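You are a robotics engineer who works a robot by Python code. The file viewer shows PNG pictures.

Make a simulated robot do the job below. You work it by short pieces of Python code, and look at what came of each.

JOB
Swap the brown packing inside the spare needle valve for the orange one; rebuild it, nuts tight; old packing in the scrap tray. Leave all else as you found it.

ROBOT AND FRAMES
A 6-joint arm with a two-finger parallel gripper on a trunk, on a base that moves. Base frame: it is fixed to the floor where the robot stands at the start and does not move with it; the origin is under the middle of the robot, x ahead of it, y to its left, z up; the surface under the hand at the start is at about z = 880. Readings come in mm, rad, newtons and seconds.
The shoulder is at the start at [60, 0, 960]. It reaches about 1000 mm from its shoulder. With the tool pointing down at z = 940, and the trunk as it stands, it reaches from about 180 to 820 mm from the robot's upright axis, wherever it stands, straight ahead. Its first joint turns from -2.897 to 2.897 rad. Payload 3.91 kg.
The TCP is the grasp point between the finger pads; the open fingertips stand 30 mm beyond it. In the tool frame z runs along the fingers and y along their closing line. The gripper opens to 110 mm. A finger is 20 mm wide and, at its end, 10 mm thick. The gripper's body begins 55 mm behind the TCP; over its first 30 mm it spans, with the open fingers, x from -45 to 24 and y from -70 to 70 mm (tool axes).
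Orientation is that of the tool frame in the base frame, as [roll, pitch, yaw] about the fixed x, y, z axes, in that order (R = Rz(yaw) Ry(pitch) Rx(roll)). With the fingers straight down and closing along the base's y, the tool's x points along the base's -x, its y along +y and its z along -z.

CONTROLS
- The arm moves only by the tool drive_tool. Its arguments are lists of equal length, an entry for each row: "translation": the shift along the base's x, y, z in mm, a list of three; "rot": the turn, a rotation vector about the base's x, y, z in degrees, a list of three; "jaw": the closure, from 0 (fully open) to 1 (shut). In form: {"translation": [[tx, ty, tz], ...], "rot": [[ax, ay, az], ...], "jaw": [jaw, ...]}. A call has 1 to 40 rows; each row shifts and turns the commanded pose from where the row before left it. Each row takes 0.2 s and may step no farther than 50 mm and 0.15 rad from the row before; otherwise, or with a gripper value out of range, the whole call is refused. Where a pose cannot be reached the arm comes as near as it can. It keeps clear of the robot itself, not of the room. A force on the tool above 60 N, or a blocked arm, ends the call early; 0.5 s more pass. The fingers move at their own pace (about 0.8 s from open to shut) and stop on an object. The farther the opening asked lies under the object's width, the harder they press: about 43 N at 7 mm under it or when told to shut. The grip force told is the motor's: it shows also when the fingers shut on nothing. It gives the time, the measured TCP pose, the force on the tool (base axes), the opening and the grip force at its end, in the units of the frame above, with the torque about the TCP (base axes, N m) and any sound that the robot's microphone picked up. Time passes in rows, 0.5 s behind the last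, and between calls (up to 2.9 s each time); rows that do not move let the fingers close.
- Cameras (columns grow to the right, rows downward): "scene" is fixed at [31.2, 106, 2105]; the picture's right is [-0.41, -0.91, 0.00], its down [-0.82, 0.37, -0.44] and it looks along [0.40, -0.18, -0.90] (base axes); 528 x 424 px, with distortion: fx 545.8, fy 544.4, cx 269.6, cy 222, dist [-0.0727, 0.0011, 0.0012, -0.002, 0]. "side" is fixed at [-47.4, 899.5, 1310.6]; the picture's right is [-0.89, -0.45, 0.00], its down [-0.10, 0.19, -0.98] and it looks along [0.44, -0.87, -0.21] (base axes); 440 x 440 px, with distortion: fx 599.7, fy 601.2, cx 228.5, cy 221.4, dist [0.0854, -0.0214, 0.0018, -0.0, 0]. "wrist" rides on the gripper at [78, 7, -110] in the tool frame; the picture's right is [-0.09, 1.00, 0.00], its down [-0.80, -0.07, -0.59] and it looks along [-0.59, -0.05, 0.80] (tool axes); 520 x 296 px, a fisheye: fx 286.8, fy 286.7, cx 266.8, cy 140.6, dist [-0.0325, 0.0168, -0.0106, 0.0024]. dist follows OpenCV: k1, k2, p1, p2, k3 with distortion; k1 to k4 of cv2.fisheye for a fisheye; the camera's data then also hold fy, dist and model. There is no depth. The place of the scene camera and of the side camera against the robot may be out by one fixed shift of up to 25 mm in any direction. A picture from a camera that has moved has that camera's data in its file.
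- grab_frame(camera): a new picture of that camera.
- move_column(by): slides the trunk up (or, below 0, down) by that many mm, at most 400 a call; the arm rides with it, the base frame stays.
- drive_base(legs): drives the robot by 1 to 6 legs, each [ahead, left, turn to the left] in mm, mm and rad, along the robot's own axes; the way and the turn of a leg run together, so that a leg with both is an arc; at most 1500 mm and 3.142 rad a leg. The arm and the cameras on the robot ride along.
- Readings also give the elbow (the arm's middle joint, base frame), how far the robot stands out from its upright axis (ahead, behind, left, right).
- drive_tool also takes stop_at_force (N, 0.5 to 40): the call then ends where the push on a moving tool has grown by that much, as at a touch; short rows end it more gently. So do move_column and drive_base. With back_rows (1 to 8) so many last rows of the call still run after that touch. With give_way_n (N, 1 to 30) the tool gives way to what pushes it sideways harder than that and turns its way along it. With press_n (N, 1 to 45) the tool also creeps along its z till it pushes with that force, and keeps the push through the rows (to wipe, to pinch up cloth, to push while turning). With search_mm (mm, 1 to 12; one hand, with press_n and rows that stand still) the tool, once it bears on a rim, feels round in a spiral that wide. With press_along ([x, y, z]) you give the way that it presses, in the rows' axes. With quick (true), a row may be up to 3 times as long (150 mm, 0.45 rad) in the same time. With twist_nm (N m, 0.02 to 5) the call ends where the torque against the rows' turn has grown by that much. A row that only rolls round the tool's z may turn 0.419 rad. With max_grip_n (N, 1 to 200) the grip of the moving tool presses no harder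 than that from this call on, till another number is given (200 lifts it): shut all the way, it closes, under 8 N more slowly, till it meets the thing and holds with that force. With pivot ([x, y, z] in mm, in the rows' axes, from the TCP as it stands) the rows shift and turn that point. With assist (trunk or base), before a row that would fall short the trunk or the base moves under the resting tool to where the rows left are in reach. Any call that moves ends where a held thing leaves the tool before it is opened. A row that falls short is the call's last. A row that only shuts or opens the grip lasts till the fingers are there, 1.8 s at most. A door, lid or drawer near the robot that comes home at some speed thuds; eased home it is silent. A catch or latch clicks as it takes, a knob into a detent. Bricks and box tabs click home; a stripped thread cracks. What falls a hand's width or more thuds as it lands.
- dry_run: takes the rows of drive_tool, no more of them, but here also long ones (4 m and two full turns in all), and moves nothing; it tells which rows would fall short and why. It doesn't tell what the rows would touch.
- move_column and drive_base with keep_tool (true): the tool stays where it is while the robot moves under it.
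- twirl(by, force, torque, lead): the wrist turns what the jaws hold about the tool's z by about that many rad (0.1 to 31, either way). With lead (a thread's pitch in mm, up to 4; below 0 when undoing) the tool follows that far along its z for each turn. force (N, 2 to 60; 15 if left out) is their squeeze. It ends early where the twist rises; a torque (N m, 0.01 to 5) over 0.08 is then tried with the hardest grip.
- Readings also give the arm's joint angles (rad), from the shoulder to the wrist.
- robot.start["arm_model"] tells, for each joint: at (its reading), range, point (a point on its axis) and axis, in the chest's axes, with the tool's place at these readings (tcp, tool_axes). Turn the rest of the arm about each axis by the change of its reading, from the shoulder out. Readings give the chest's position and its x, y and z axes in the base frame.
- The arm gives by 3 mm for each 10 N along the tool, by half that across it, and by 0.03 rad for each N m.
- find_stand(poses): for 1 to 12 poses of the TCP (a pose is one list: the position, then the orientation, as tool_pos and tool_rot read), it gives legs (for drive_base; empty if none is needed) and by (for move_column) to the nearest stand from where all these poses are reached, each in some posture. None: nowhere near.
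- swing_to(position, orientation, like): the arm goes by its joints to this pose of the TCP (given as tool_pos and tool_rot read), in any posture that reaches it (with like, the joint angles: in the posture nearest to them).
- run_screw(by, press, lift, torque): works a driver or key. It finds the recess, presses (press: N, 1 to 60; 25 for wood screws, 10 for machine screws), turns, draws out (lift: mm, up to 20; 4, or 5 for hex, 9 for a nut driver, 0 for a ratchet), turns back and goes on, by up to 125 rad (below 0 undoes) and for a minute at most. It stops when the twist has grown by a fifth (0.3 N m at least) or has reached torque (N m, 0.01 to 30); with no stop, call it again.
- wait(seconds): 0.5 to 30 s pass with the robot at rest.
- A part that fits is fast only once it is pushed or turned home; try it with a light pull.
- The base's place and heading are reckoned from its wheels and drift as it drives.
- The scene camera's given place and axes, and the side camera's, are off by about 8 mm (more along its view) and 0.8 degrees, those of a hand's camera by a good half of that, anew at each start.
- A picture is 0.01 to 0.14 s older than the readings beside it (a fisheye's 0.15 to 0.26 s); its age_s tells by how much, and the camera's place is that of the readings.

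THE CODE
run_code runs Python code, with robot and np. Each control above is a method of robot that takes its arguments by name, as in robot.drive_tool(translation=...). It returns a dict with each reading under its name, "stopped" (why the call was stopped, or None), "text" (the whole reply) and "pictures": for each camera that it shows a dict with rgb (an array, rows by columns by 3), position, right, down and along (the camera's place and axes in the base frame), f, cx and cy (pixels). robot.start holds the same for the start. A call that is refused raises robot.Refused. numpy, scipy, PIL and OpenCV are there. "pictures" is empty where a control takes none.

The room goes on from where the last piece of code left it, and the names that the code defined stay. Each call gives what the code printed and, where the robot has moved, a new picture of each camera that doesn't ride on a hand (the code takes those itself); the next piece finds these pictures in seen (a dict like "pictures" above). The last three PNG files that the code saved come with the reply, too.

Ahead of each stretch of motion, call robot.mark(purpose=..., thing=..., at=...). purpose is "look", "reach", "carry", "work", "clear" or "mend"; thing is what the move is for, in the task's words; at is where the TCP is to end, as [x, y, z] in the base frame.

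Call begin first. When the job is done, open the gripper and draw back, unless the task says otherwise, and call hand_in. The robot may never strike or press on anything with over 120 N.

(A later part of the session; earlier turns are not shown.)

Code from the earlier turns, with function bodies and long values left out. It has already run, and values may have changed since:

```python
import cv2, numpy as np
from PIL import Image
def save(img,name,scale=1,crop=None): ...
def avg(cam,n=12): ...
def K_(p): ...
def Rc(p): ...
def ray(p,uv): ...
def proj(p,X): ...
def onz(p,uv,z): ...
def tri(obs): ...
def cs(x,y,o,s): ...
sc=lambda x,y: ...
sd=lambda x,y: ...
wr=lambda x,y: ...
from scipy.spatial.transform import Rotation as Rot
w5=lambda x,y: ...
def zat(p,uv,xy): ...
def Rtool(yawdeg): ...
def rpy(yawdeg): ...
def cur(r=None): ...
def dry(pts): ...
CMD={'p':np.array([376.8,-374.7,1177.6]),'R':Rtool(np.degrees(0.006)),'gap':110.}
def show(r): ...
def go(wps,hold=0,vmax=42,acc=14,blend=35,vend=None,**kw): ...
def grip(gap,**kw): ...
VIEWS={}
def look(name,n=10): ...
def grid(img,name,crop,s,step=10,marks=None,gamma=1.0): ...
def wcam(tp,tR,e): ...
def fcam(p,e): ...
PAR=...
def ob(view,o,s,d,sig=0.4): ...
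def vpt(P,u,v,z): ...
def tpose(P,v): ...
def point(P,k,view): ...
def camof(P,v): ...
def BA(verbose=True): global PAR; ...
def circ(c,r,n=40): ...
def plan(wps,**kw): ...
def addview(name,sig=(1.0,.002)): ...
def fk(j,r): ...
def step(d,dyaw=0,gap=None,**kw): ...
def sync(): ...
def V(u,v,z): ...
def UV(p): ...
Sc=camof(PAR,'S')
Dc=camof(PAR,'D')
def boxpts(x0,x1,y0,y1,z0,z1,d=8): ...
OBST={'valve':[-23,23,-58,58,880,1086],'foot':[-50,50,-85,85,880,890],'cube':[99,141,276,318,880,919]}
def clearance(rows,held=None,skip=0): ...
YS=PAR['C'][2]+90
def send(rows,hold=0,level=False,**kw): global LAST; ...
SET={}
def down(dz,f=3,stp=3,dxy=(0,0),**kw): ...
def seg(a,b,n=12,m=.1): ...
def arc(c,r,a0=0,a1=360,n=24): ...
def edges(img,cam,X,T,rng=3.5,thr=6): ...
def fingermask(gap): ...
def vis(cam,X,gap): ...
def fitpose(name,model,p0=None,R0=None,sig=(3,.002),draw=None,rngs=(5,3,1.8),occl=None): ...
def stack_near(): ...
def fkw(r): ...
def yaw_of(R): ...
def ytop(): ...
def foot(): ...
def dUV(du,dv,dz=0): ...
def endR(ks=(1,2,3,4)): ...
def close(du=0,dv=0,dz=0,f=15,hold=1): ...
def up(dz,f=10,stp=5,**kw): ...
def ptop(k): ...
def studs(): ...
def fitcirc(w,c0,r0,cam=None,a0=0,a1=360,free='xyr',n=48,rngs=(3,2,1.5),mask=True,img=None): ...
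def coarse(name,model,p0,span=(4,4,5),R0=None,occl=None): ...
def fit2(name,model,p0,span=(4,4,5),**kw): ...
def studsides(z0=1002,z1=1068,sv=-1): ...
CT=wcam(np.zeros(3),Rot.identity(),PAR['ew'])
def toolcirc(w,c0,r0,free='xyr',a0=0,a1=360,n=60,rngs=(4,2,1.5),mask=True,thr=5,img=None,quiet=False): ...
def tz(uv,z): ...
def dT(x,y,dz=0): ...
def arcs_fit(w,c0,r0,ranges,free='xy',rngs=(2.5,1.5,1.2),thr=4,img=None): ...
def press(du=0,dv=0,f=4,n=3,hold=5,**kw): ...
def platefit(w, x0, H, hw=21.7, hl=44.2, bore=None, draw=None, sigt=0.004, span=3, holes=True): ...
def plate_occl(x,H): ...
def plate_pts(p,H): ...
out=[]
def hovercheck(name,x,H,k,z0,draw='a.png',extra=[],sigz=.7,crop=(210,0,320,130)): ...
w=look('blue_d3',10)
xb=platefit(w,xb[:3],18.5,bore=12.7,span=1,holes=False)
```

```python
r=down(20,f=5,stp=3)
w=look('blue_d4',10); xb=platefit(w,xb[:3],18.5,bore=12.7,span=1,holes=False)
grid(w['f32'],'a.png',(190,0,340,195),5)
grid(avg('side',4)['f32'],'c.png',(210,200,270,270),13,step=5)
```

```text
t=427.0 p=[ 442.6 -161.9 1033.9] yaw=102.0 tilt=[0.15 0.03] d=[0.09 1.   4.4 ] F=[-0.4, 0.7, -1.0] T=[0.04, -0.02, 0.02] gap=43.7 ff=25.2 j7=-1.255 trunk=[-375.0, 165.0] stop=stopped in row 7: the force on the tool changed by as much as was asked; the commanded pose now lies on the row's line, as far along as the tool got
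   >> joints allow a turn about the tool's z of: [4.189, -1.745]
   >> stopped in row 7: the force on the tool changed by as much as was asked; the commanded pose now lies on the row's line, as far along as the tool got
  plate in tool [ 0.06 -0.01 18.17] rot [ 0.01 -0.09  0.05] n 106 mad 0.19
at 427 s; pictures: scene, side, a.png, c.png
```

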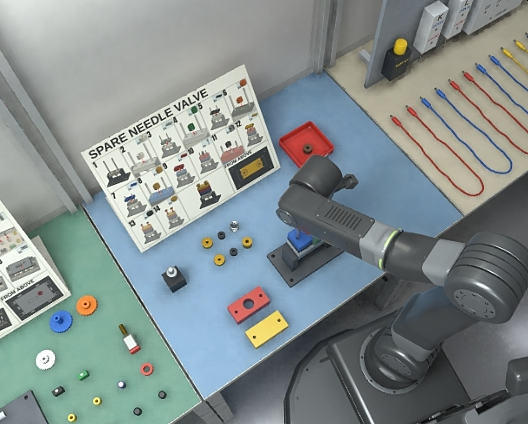

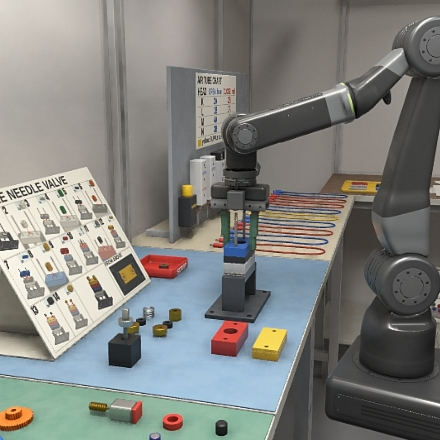

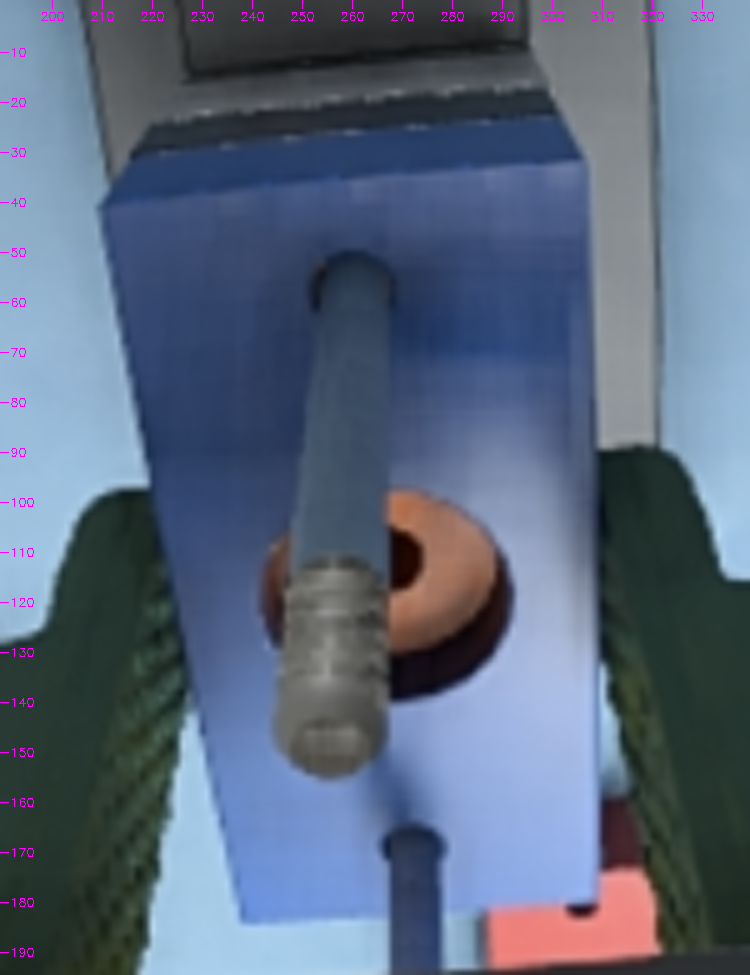

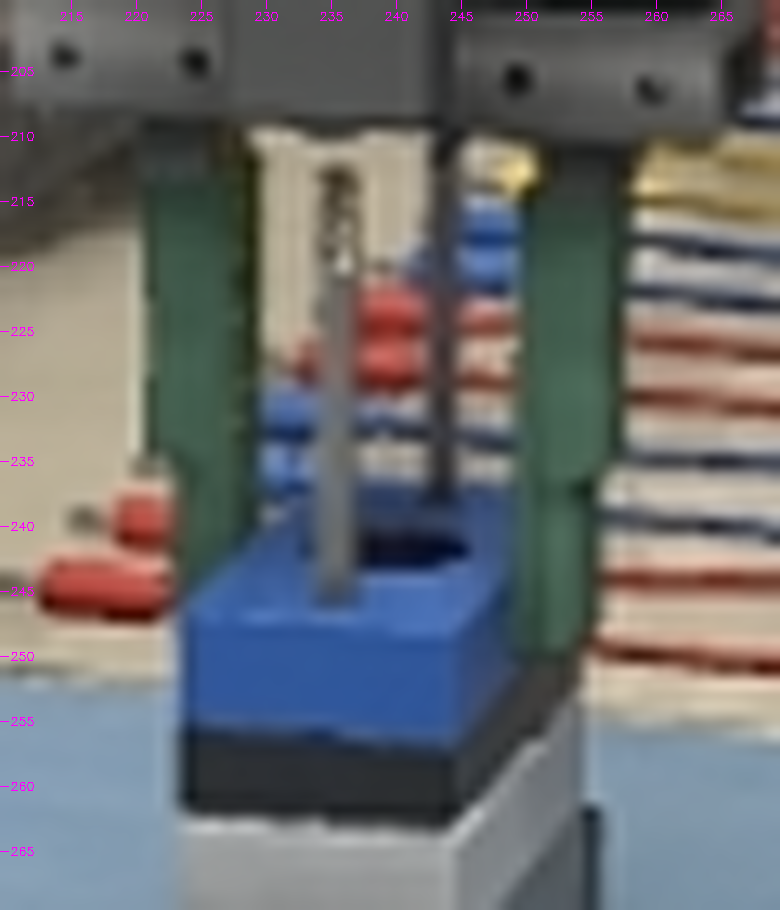

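```python
robot.mark(purpose='clear',thing='blue plate',at=list(V(0,0,1130)))
grip(56)
del OBST['blue']; OBST['smalls']=[92,173,135,198,880,895]
CMD['p'][2]=1033.5
PBu=SET['bush'][0].copy(); PBu[2]=919.5
wp=[(CMD['p']+[0,0,55],None,56),(CMD['p']+dUV(8,5,115),None,36),(V(88,80,1135),None,None),(PBu+[0,0,120],None,None),(PBu,None,None)]
rows=plan(wp,blend=[20,30,50,50]); clearance(rows); print(rows[:,4])
robot.mark(purpose='reach',thing='brass bush',at=list(PBu))
go(wp,blend=[20,30,50,50],hold=2)
w=look('bush_p',8)
def findcirc(w,z,r,span=6,a0=0,a1=360,c=(0,0)):
    img=cv2.GaussianBlur(w['f32'],(0,0),.7); gx=cv2.Sobel(img,cv2.CV_32F,1,0)/8; gy=cv2.Sobel(img,cv2.CV_32F,0,1)/8
    X,T=arc([c[0],c[1],z],r,a0,a1,48); t=proj(CT,X+T*.3)-proj(CT,X); t/=np.linalg.norm(t,axis=1,keepdims=True); best=(-1,None)
    for a in np.arange(-span,span+.1,.4):
        for b in np.arange(-span,span+.1,.4):
            p=proj(CT,X+[a,b,0]); i=np.clip(np.round(p[:,1]).astype(int),0,295); j=np.clip(np.round(p[:,0]).astype(int),0,519)
            s_=np.sqrt(np.minimum(np.linalg.norm(-gx[i,j]*t[:,1:2]+gy[i,j]*t[:,0:1],axis=1),25)).sum()
            if s_>best[0]: best=(s_,[a+c[0],b+c[1],z])
    return np.array(best[1])
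b0=toolcirc(VIEWS['bush_set'],tz((266.7,114),22.5),12,mask=False,rngs=(2.5,1.5)); toolcirc(VIEWS['bush_set'],tz((266.7,114),23.5),12,mask=False,rngs=(2.5,1.5))
b=toolcirc(w,findcirc(w,23,b0[3]),b0[3],free='xyz',rngs=(2,1.5))
grid(w['f32'],'a.png',(200,60,340,160),7,marks=[(proj(CT,circ(b[:3],b[3])),(255,0,0))])
```

```text
t=427.7 p=[ 442.6 -162.1 1033.5] yaw=102.0 tilt=[0.15 0.03] d=[ 0.09  0.8  -0.4 ] F=[0.9, 1.1, 0.5] T=[0.02, 0.01, -0.02] gap=55.6 ff=0.0 j7=-1.255 trunk=[-375.0, 165.0] stop=None
   >> mean force: [0.38, 0.46, -0.4]
   >> joints allow a turn about the tool's z of: [4.189, -1.745]
  clr ('body', 'valve') [12, 35, 72, 110, 111, 101, 72, 37, 24, 12, 12, 12, 12]
  clr ('fing', 'valve') [4, 4, 0, 25, 26, 27, 43, 51, 58, 59, 59, 59, 59]
  clr ('fing', 'foot') [123, 146, 183, 221, 222, 212, 183, 145, 106, 68, 39, 29, 28]
  clr ('fing', 'smalls') [179, 196, 225, 249, 234, 215, 182, 141, 100, 60, 29, 20, 19]
[56. 56. 36. 36. 36. 36. 36. 36. 36. 36. 36. 36. 36.]
rows 13
t=431.0 p=[522.5 -38.4 920. ] yaw=101.9 tilt=[0.38 0.02] d=[-0.45  0.71  0.5 ] F=[-0.5, -0.5, -0.8] T=[0.0, 0.01, 0.03] gap=35.6 ff=0.1 j7=-1.103 trunk=[-375.0, 165.0] stop=None
   >> mean force: [0.07, -0.02, -0.28]
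   >> joints allow a turn about the tool's z of: [4.014, -1.92]
  tool circ [ 0.81  0.01 22.5 ] dia 23.69 n 60 mad 0.10
  tool circ [ 0.21 -0.05 23.5 ] dia 23.88 n 60 mad 0.10
  tool circ [ 1.07  1.34 22.57] dia 23.69 n 60 mad 0.08
at 431 s; pictures: scene, side, a.png
```

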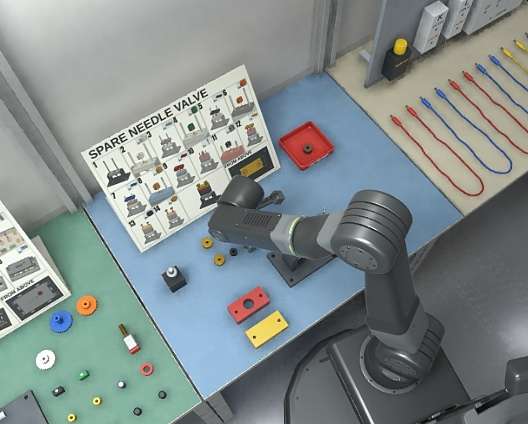

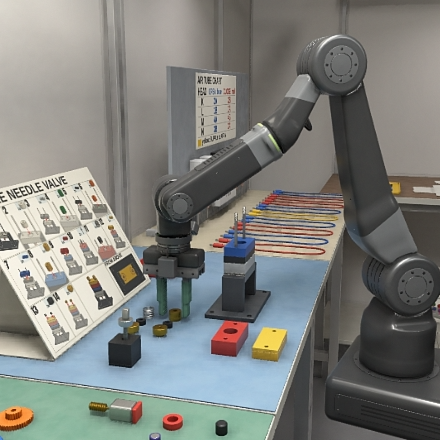

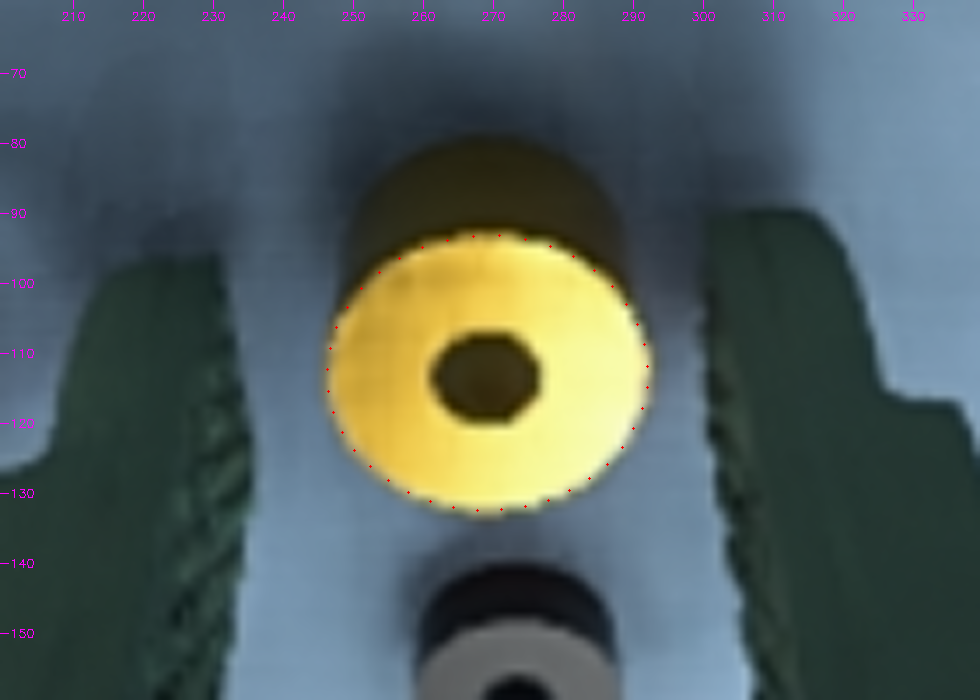

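```python
p=CMD['p']+dT(0.3,0.9,0)
r=send([np.r_[p,YS,36],np.r_[p,YS,0]],hold=1,level=(0.22,0.0),max_grip_n=20)
w=look('bush_p2',8)
bt=toolcirc(w,findcirc(w,22.6,11.85,span=3),11.85,free='xyz',mask=False,rngs=(2,1.5))
bb=toolcirc(w,[bt[0],bt[1],41],11.85,free='x',a0=-50,a1=50,mask=False,rngs=(3,2))
BIAS=np.array([-1.0,-0.3,-0.5])
PH=V(0,0.6,1064)-BIAS
wp=[(CMD['p']+[0,0,130],None,None),(V(80,75,1150),None,None),(PH+[0,0,90],None,None),(PH,None,None)]
rows=plan(wp,blend=[50,50,22],acc=12); clearance(rows,held=boxpts(-12,12,-12,12,23,42)); print(UV(rows[-7:,:3]))
robot.mark(purpose='carry',thing='brass bush',at=list(V(0,0,1048)))
go(wp,blend=[50,50,22],acc=12,hold=2)
w=look('bush_h',12)
mB2=ptop(3)+studs()+endR((4,5))+studsides(1020,1068)
fit2('bush_h',mB2,CMD['p']+BIAS,draw=('a.png',(190,0,350,180),6))
bt=toolcirc(w,bt[:3],11.85,free='xy',mask=False,rngs=(2,1.5))
tp,tR=w['est']; bc=tR.inv().apply(V(0,0,1015.3)-tp); print(bc)
b1=arcs_fit(w,bc,12.7,[(10,100),(-100,-62)],free='xyr')
grid(w['f32'],'b.png',(235,60,300,140),12,step=5,gamma=.6,marks=[(proj(CT,circ(b1[:3],b1[3])),(255,0,0)),(proj(CT,circ([bt[0],bt[1],bc[2]],11.85)),(255,255,0))])
```

```text
t=433.0 p=[523.4 -39.6 919.3] yaw=102.0 tilt=[ 0.   -0.18] d=[ 1.27 -0.01 -0.2 ] F=[-0.2, -0.8, 0.0] T=[0.01, 0.0, 0.03] gap=23.2 ff=21.0 j7=-1.103 trunk=[-375.0, 165.0] stop=None
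   >> mean force: [0.31, -0.19, 0.28]
   >> joints allow a turn about the tool's z of: [4.014, -1.92]
  tool circ [-0.04 -0.04 22.99] dia 23.70 n 60 mad 0.09
  tool circ [-0.16 -0.04 41.  ] dia 23.70 n 59 mad 0.12
  clr ('body', 'valve') [11, 11, 11, 17, 29, 59, 93, 116, 121, 119, 83, 55, 39, 33]
  clr ('fing', 'valve') [65, 65, 65, 64, 60, 50, 43, 33, 24, 22, 0, 0, 0, 0]
  clr ('fing', 'smalls') [18, 20, 42, 79, 117, 156, 192, 220, 238, 254, 229, 208, 197, 193]
[[  61.96   58.28 1147.41]
 [  34.33   32.01 1152.6 ]
 [   6.62    5.94 1150.42]
 [   1.04    0.69 1114.21]
 [   1.04    0.69 1086.59]
 [   1.04    0.69 1070.02]
 [   1.04    0.69 1064.5 ]]
rows 14
t=437.0 p=[ 442.5 -162.2 1064.4] yaw=101.9 tilt=[ 0.   -0.18] d=[-0.02  0.28 -0.1 ] F=[1.2, -0.2, -0.2] T=[-0.01, 0.0, 0.0] gap=23.2 ff=20.6 j7=-1.257 trunk=[-375.0, 165.0] stop=None
   >> mean force: [0.24, -0.06, -0.45]
   >> joints allow a turn about the tool's z of: [4.189, -1.745]
bush_h est [ 443.55 -164.19 1064.17] uv [   1.69   -1.2  1064.17] +- [0.13 0.11 0.25] est-cmd [ 1.03 -1.72 -0.33] yaw 101.84 tilt [-0.75 -0.19] n 112 mad 0.21
  tool circ [-0.04 -0.02 22.99] dia 23.70 n 58 mad 0.12
[-1.23  1.04 48.89]
  arcs [ 0.82  1.02 48.89] dia 22.80 n 27 / 31 mad 0.28
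at 437 s; pictures: scene, side, a.png, b.png
```

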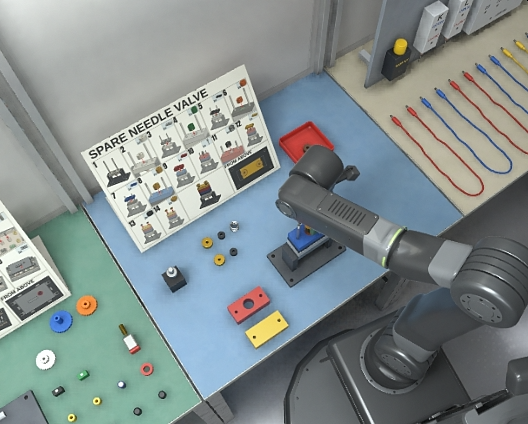

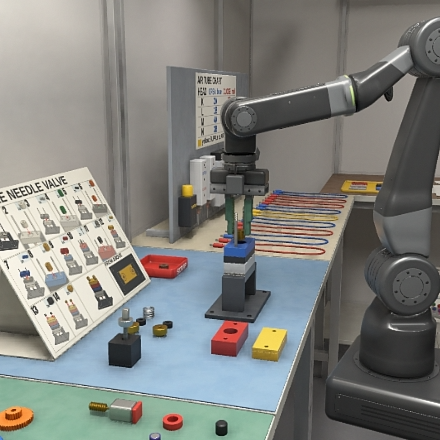

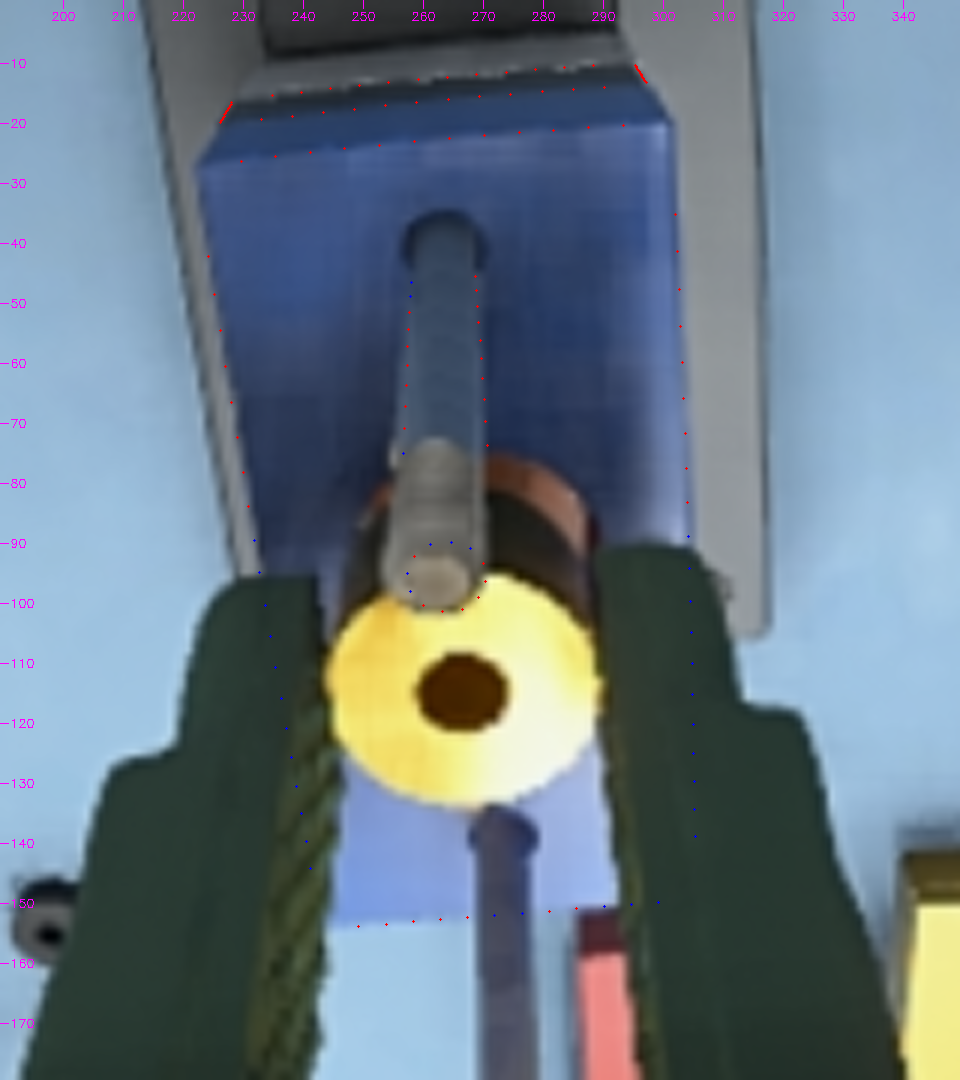

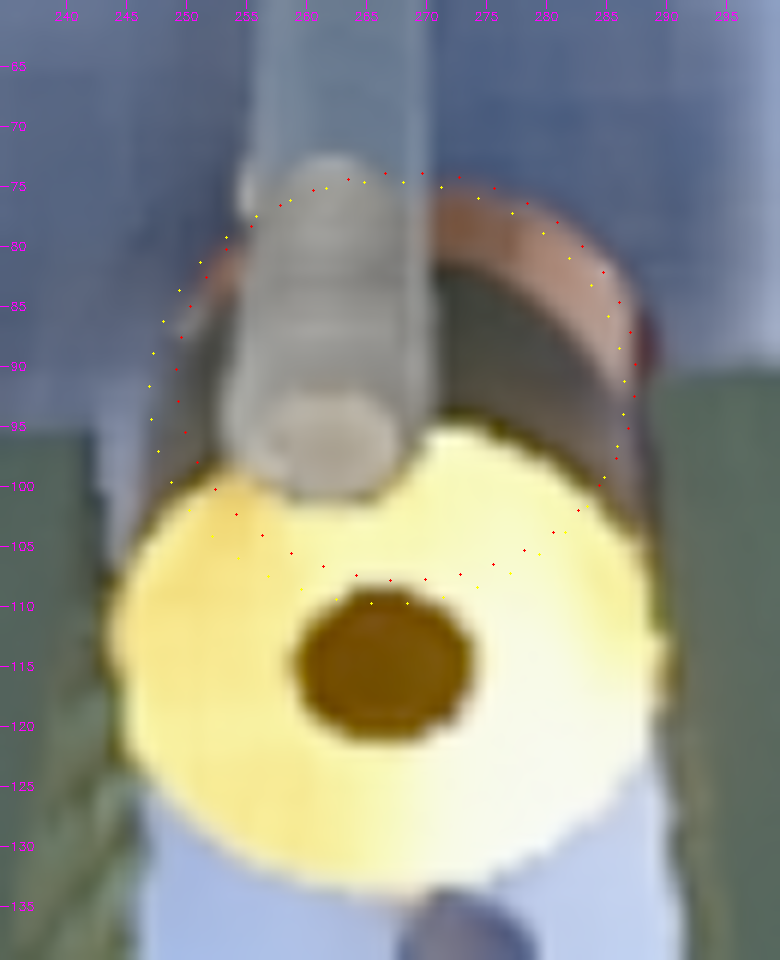

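```python
def down2(dz,du,dv,f=3,stp=3,first=2.5,**kw):
    p0=CMD['p']+dUV(du,dv); y=yaw_of(CMD['R']); zs=[first*.5,first]+list(np.linspace(first,dz,int(np.ceil((dz-first)/stp))+1)[1:])
    r=send([np.r_[p0+[0,0,-z],y,CMD['gap']] for z in zs],stop_at_force=f,**kw)
    if r['stopped']: CMD['p']=np.r_[p0[:2],r['tool_pos'][2]]; CMD['R']=Rtool(y)
    return r
r=down2(20,-0.9,0.55,f=3,stp=2.5)
w=look('bush_s',10)
fit2('bush_s',mB2,np.r_[V(0,0,0)[:2],r['tool_pos'][2]],span=(2,3,3),draw=('a.png',(190,0,350,180),6))
toolcirc(w,bt[:3],11.85,free='xy',mask=False,rngs=(2,1.5))
grid(avg('side',4)['f32'],'c.png',(210,205,270,265),13,step=5,gamma=.8)
```

```text
t=439.4 p=[ 440.5 -161.4 1048.9] yaw=102.0 tilt=[ 0.   -0.18] d=[-1.03  0.72  4.4 ] F=[-0.4, 0.9, 0.3] T=[0.0, 0.0, 0.04] gap=23.2 ff=20.9 j7=-1.253 trunk=[-375.0, 165.0] stop=stopped in row 9: the force on the tool changed by as much as was asked; the commanded pose now lies on the row's line, as far along as the tool got
   >> joints allow a turn about the tool's z of: [4.189, -1.745]
   >> stopped in row 9: the force on the tool changed by as much as was asked; the commanded pose now lies on the row's line, as far along as the tool got
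bush_s est [ 441.26 -162.99 1048.18] uv [  -0.3     0.45 1048.18] +- [0.1  0.09 0.19] est-cmd [-0.27 -0.86 -0.72] yaw 101.91 tilt [-0.34 -0.17] n 104 mad 0.24
  tool circ [-0.02 -0.02 22.99] dia 23.70 n 56 mad 0.14
at 439 s; pictures: scene, side, a.png, c.png
```

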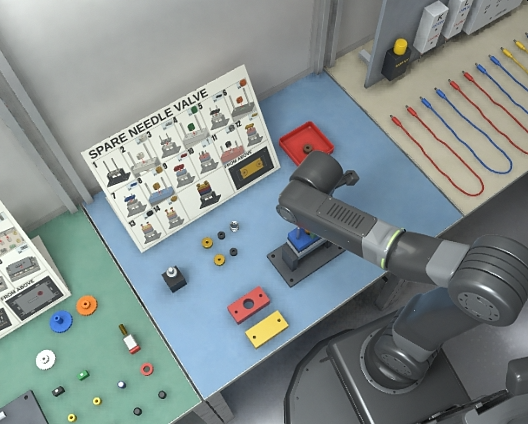

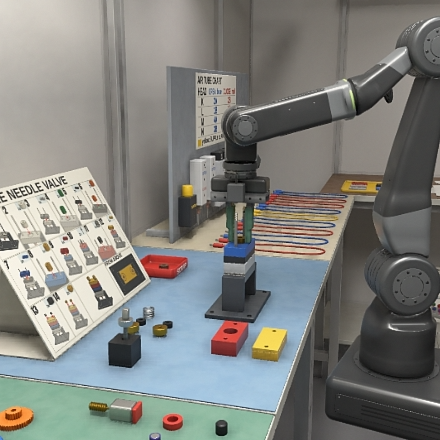

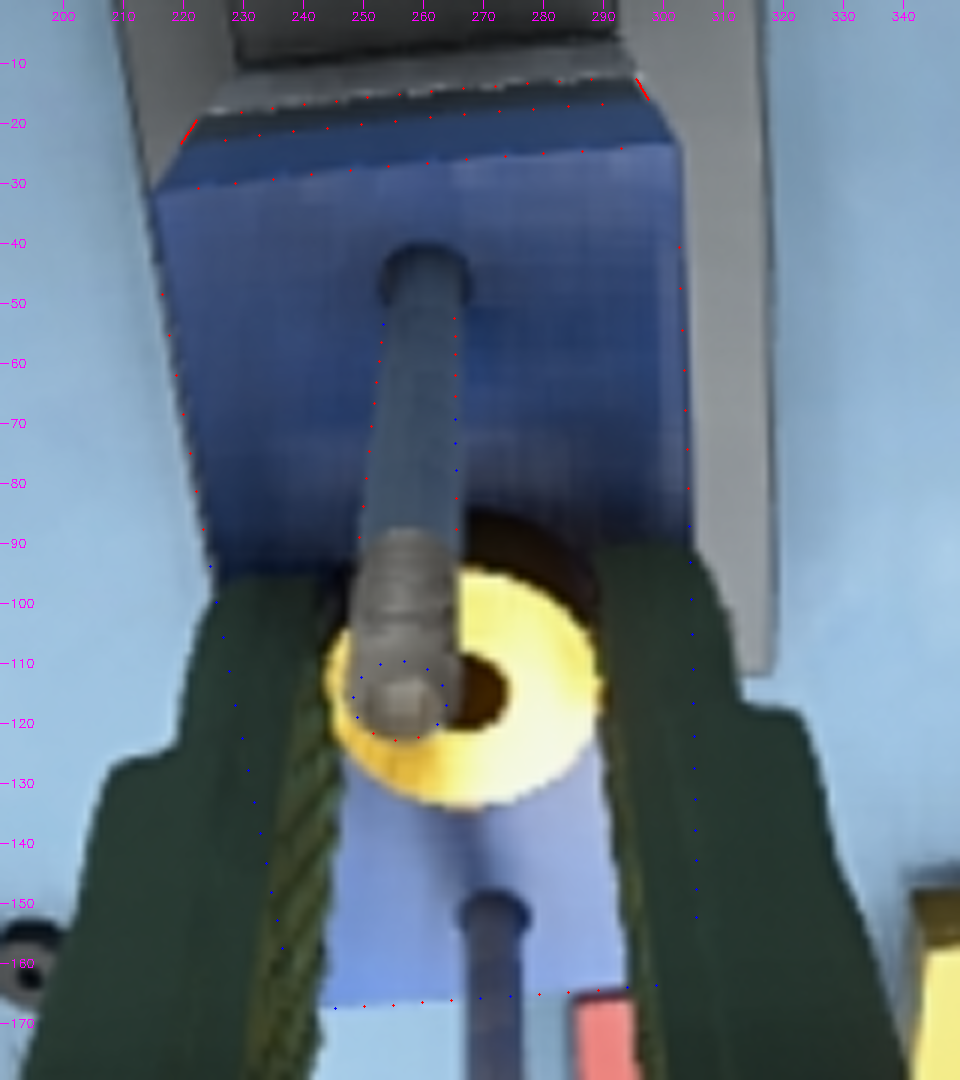

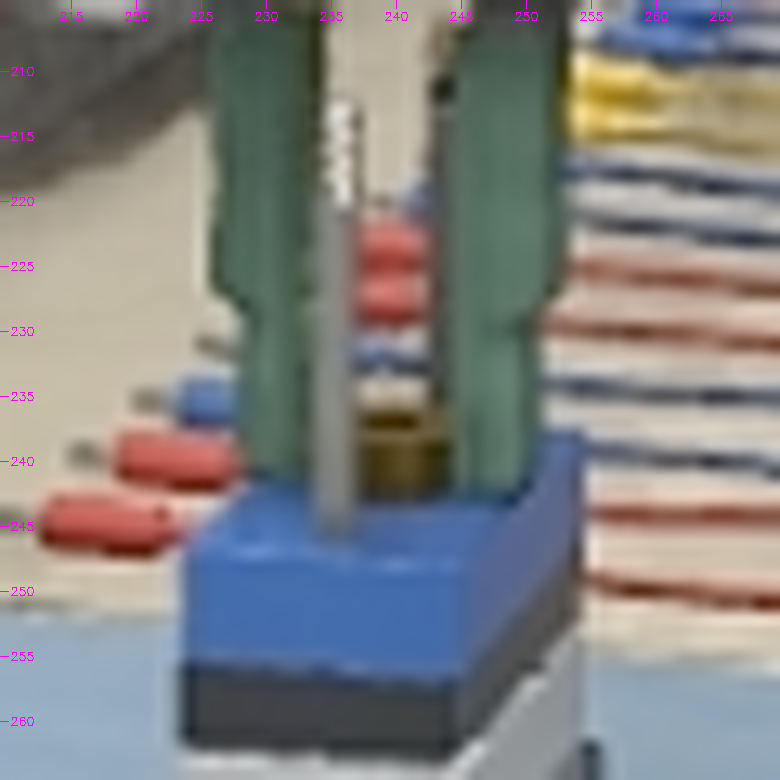

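```python
robot.mark(purpose='clear',thing='brass bush',at=list(V(0,0,1130)))
grip(36)
CMD['p'][2]=1048.5
PP=SET['red'][0].copy(); PP[2]=916
wp=[(CMD['p']+[0,0,55],None,36),(CMD['p']+dUV(0,8,105),None,56),(V(-24,140,1140),None,None),(PP+[0,0,100],None,None),(PP,None,None)]
rows=plan(wp,blend=[20,30,60,50]); clearance(rows); print(rows[:,4])
robot.mark(purpose='reach',thing='red plate',at=list(PP))
go(wp,blend=[20,30,60,50],hold=2)
w=look('red_p',8)
xr0=platefit(VIEWS['red_up'],[0,0,11.2],25,hw=21.8,bore=12.7); platefit(VIEWS['red_set'],[0,0,11.2],25,hw=21.8,bore=12.7)
xr=platefit(w,[0,0,12],25,hw=21.8,bore=12.7,draw='a.png',span=4)
```

```text
t=440.2 p=[ 440.4 -161.7 1048.7] yaw=102.0 tilt=[ 0.   -0.18] d=[-1.13  0.42 -0.2 ] F=[0.6, 0.2, -0.4] T=[-0.03, 0.03, -0.01] gap=36.4 ff=0.0 j7=-1.255 trunk=[-375.0, 165.0] stop=None
   >> mean force: [0.01, 0.17, 0.23]
   >> joints allow a turn about the tool's z of: [4.189, -1.745]
  clr ('body', 'valve') [26, 49, 85, 118, 117, 112, 107, 98, 64, 31, 23, 24, 24, 24]
  clr ('fing', 'valve') [0, 0, 4, 33, 32, 41, 67, 90, 106, 117, 121, 122, 122, 122]
  clr ('fing', 'yellow') [191, 207, 231, 249, 231, 215, 193, 161, 124, 85, 46, 15, 9, 9]
  clr ('fing', 'red') [181, 197, 224, 241, 224, 209, 188, 156, 119, 80, 40, 9, 5, 5]
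[36. 36. 56. 56. 56. 56. 56. 56. 56. 56. 56. 56. 56. 56.]
rows 14
t=443.5 p=[374.3  17.4 914.7] yaw=102.0 tilt=[ 0.   -0.18] d=[ 0.88  0.91 -1.3 ] F=[-0.7, -0.4, -0.1] T=[-0.04, 0.0, 0.01] gap=56.3 ff=0.0 j7=-0.728 trunk=[-375.0, 165.0] stop=None
   >> mean force: [0.08, 0.01, 0.26]
   >> joints allow a turn about the tool's z of: [3.665, -2.269]
  plate in tool [-0.63  0.01 11.82] rot [-0.85  0.09  0.13] n 134 mad 0.18
  plate in tool [-0.64 -0.05 11.93] rot [-0.56  0.02 -0.02] n 132 mad 0.25
  plate in tool [-0.51  0.83 11.34] rot [-0.05  0.14  0.25] n 133 mad 0.20
at 444 s; pictures: scene, side, a.png
```

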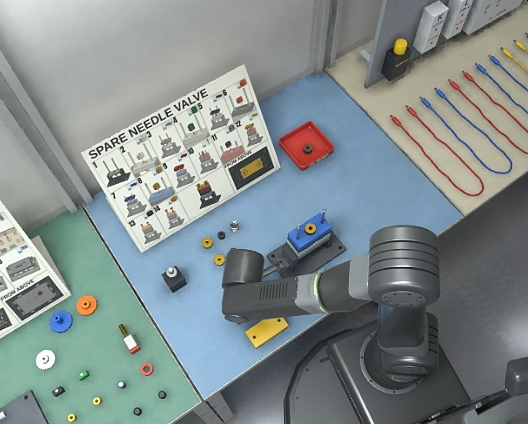

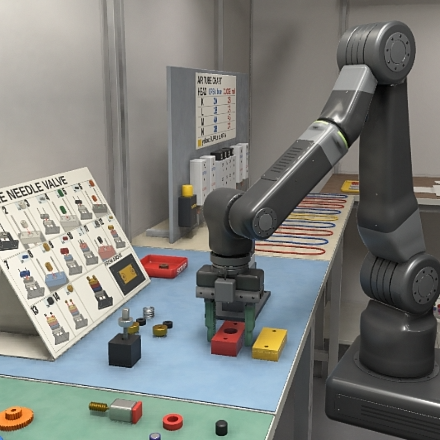

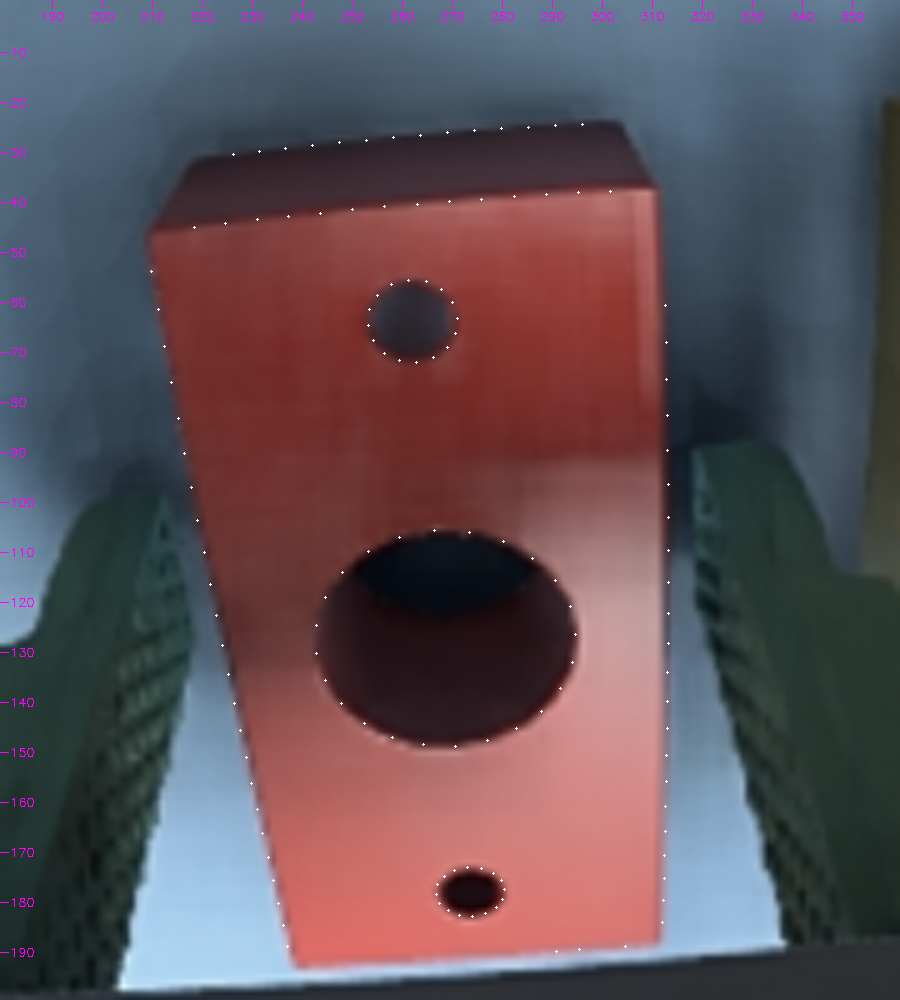

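```python
p=CMD['p']+dT(0,0.5,0)
r=send([np.r_[p,YS,0]],hold=1,max_grip_n=30)
w=look('red_p2',6); xr=platefit(w,[-.5,0,11.4],25,hw=21.8,bore=12.7,span=1)
del OBST['red']
BIAS=np.array([-0.4,-0.4,-0.5])
PH=V(0,xr[0]+0.0,1125)-BIAS
HP=boxpts(-44,44,-22,22,11,37)
wp=[(CMD['p']+[0,0,100],None,None),(V(-24,140,1155),None,None),(PH+[0,0,30],None,None),(PH,None,None)]
rows=plan(wp,blend=[50,60,16],acc=12); clearance(rows,held=HP); print(UV(rows[-6:,:3]))
robot.mark(purpose='carry',thing='red plate',at=list(V(0,0,1051)))
go(wp,blend=[50,60,16],acc=12,hold=2)
w=look('red_h',14); xr=platefit(w,xr[:3],25,hw=21.8,bore=12.7,span=1)
def hovercheck(name,x,H,k,z0,draw='a.png',extra=[],crop=(210,0,320,130),off=(0,0),p0=(0,0)):
    w=VIEWS[name]; zk=PAR['z'][k]; d=PAR['dim']; o=dUV(*off)
    M=[seg(V(su*21.7,-44,zk)+o,V(su*21.7,-10,zk)+o,10) for su in(1,-1)]+[seg(V(-d[1],-d[2],zk)+o,V(d[1],-d[2],zk)+o,14)]+[seg(V(su*3.0,-33.6,zk+3),V(su*3.0,-33.6,zk+35),16) for su in(1,-1)]+extra
    e=fitpose(name,M,p0=V(p0[0],p0[1],z0),sig=(np.array([3,3,.15]),.0008),rngs=(2.2,1.6,1.3),occl=plate_occl(x,H),draw=(draw,crop,8))
    for s in(1,-1): print('  hole',UV(e[0]+e[1].apply(Rot.from_rotvec(x[3:]).apply([s*33.6,0,H])+x[:3]))-[0,-s*33.6,1082])
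hovercheck('red_h',xr,25,3,1124.7)
SB=avg('scene',8); DB=avg('side',6); zt=1124.7-xr[2]
grid(SB['f32'],'b.png',(283,203,318,238),22,step=5,marks=[(proj(Sc,m[0]),(255,255,0)) for m in plate_pts([0,0,zt],25)])
grid(DB['f32'],'c.png',(215,185,265,255),13,step=5,marks=[(proj(Dc,seg(V(su*21.8,44.2,1000),V(su*21.8,44.2,1120),40)[0]),(255,255,255)) for su in(1,-1)]+[(proj(Dc,seg(V(-21.8,44.2,zz),V(21.8,44.2,zz),12)[0]),(255,255,255)) for zz in(zt,zt-25,1015.3)])
```

```text
t=445.1 p=[372.9  16.9 915.8] yaw=102.1 tilt=[0.27 0.29] d=[-0.03  0.52 -0.2 ] F=[1.2, -0.4, 1.9] T=[-0.07, -0.04, 0.02] gap=43.6 ff=28.9 j7=-0.726 trunk=[-375.0, 165.0] stop=None
   >> joints allow a turn about the tool's z of: [3.665, -2.269]
  plate in tool [-0.71 -0.03 11.21] rot [-0.1   0.48  0.07] n 128 mad 0.24
  clr ('body', 'valve') [24, 24, 23, 32, 65, 101, 115, 123, 124, 124, 117, 100, 94]
  clr ('fing', 'valve') [88, 88, 87, 83, 73, 59, 40, 29, 32, 32, 25, 8, 2]
  clr ('fing', 'yellow') [25, 26, 45, 82, 121, 159, 194, 216, 224, 235, 240, 225, 220]
[[ -18.41  108.3  1151.42]
 [ -11.5    68.28 1155.26]
 [  -4.46   27.92 1155.4 ]
 [   0.14    1.51 1148.61]
 [   0.47   -0.4  1131.35]
 [   0.47   -0.4  1125.5 ]]
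rows 13
t=448.2 p=[ 441.9 -162.8 1125.1] yaw=102.1 tilt=[0.29 0.18] d=[-0.29  0.85 -0.4 ] F=[0.1, -0.6, -1.9] T=[0.0, -0.01, -0.02] gap=43.6 ff=28.7 j7=-1.257 trunk=[-375.0, 165.0] stop=None
   >> mean force: [0.2, 0.28, -2.18]
   >> joints allow a turn about the tool's z of: [4.189, -1.745]
  plate in tool [-0.78 -0.06 11.26] rot [-1.07  0.42  0.12] n 129 mad 0.25
red_h est [ 441.58 -163.38 1124.69] uv [  -0.07   -0.   1124.69] +- [0.11 0.14 0.15] est-cmd [-0.61  0.27 -0.81] yaw 102.08 tilt [0.29 0.18] n 32 mad 0.12
  hole [-0.19  0.67  6.62]
  hole [-0.38  0.67  6.26]
at 448 s; pictures: scene, side, a.png, b.png, c.png
```

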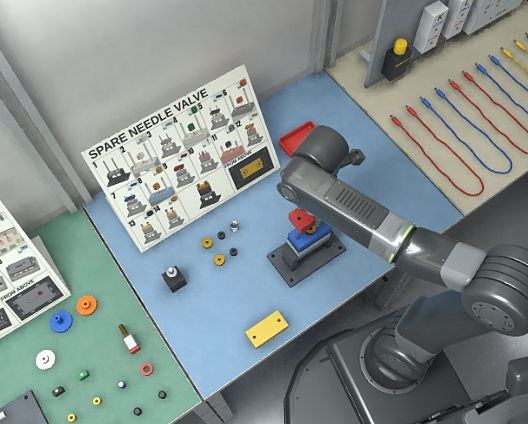

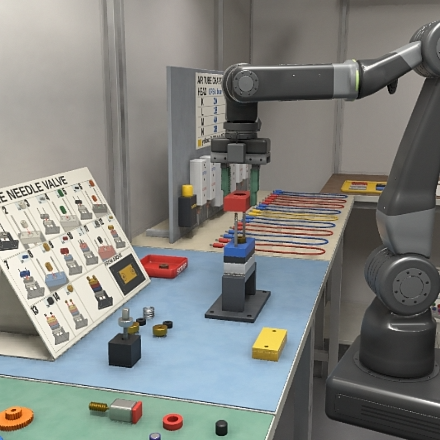

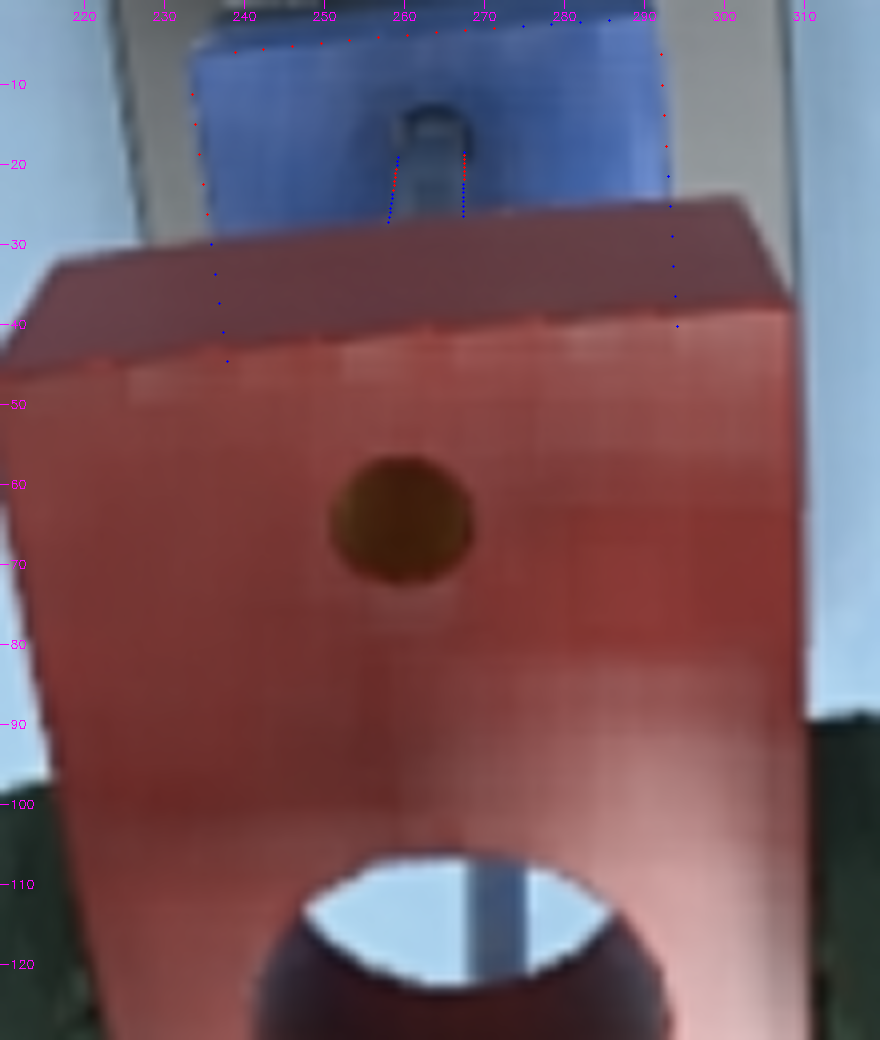

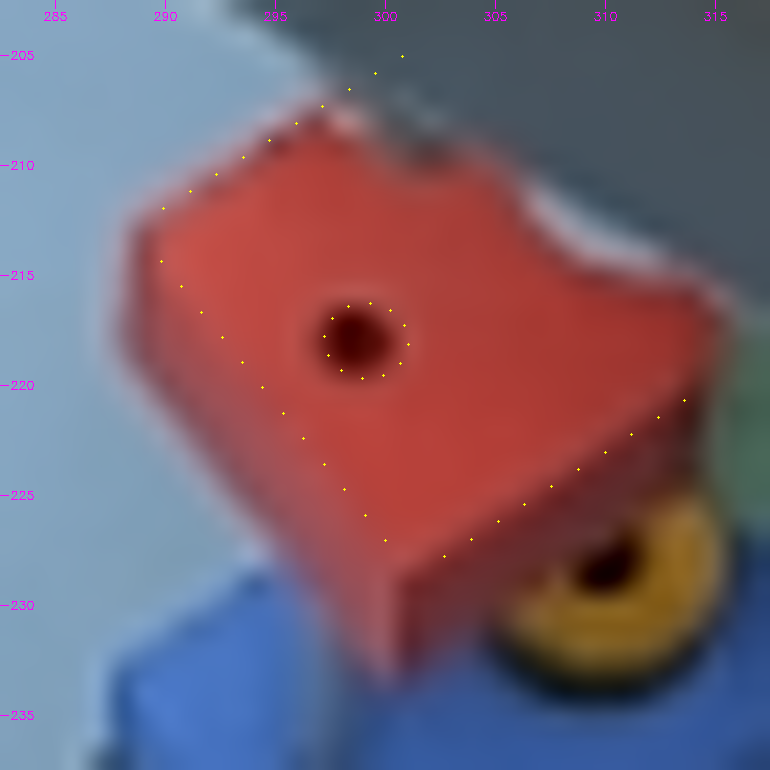

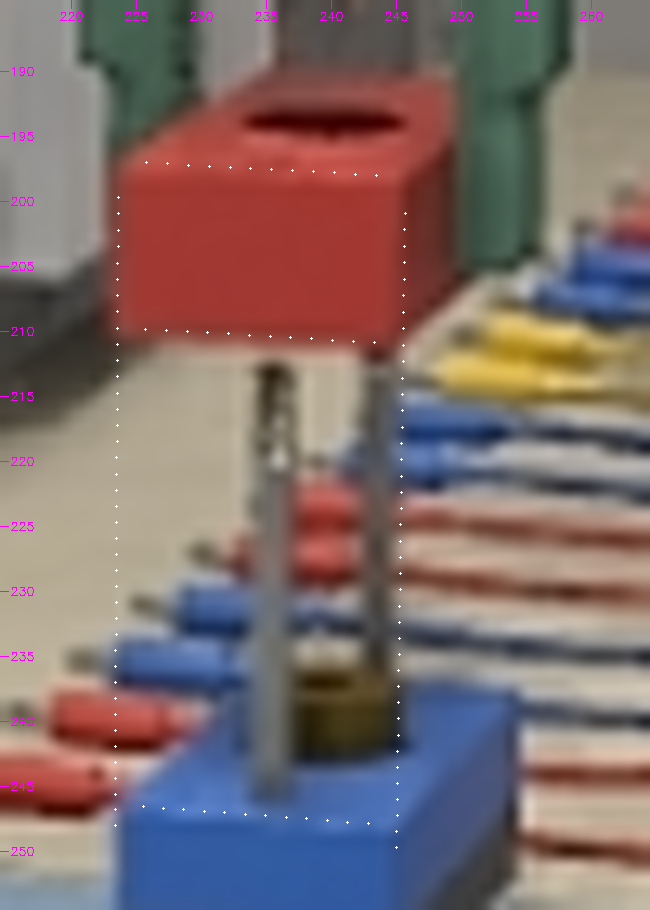

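```python
r=down2(78,-0.5,-0.7,f=5,stp=4.5)
w=look('red_d',10); xr=platefit(w,xr[:3],25,hw=21.8,bore=12.7,span=1,holes=False)
grid(w['f32'],'a.png',(190,0,340,195),5)
grid(avg('side',4)['f32'],'c.png',(210,195,270,265),13,step=5)
```

```text
t=450.2 p=[ 442.  -164.6 1106.4] yaw=102.1 tilt=[0.27 0.29] d=[ 0.16 -0.16 58.9 ] F=[-0.4, 2.1, -1.8] T=[0.05, 0.01, -0.06] gap=43.6 ff=29.2 j7=-1.264 trunk=[-375.0, 165.0] stop=stopped in row 8: the force on the tool changed by as much as was asked; the commanded pose now lies on the row's line, as far along as the tool got
   >> joints allow a turn about the tool's z of: [4.189, -1.745]
   >> stopped in row 8: the force on the tool changed by as much as was asked; the commanded pose now lies on the row's line, as far along as the tool got
  plate in tool [-0.72  0.07 11.18] rot [-0.04  0.69  0.31] n 96 mad 0.25
at 450 s; pictures: scene, side, a.png, c.png
```

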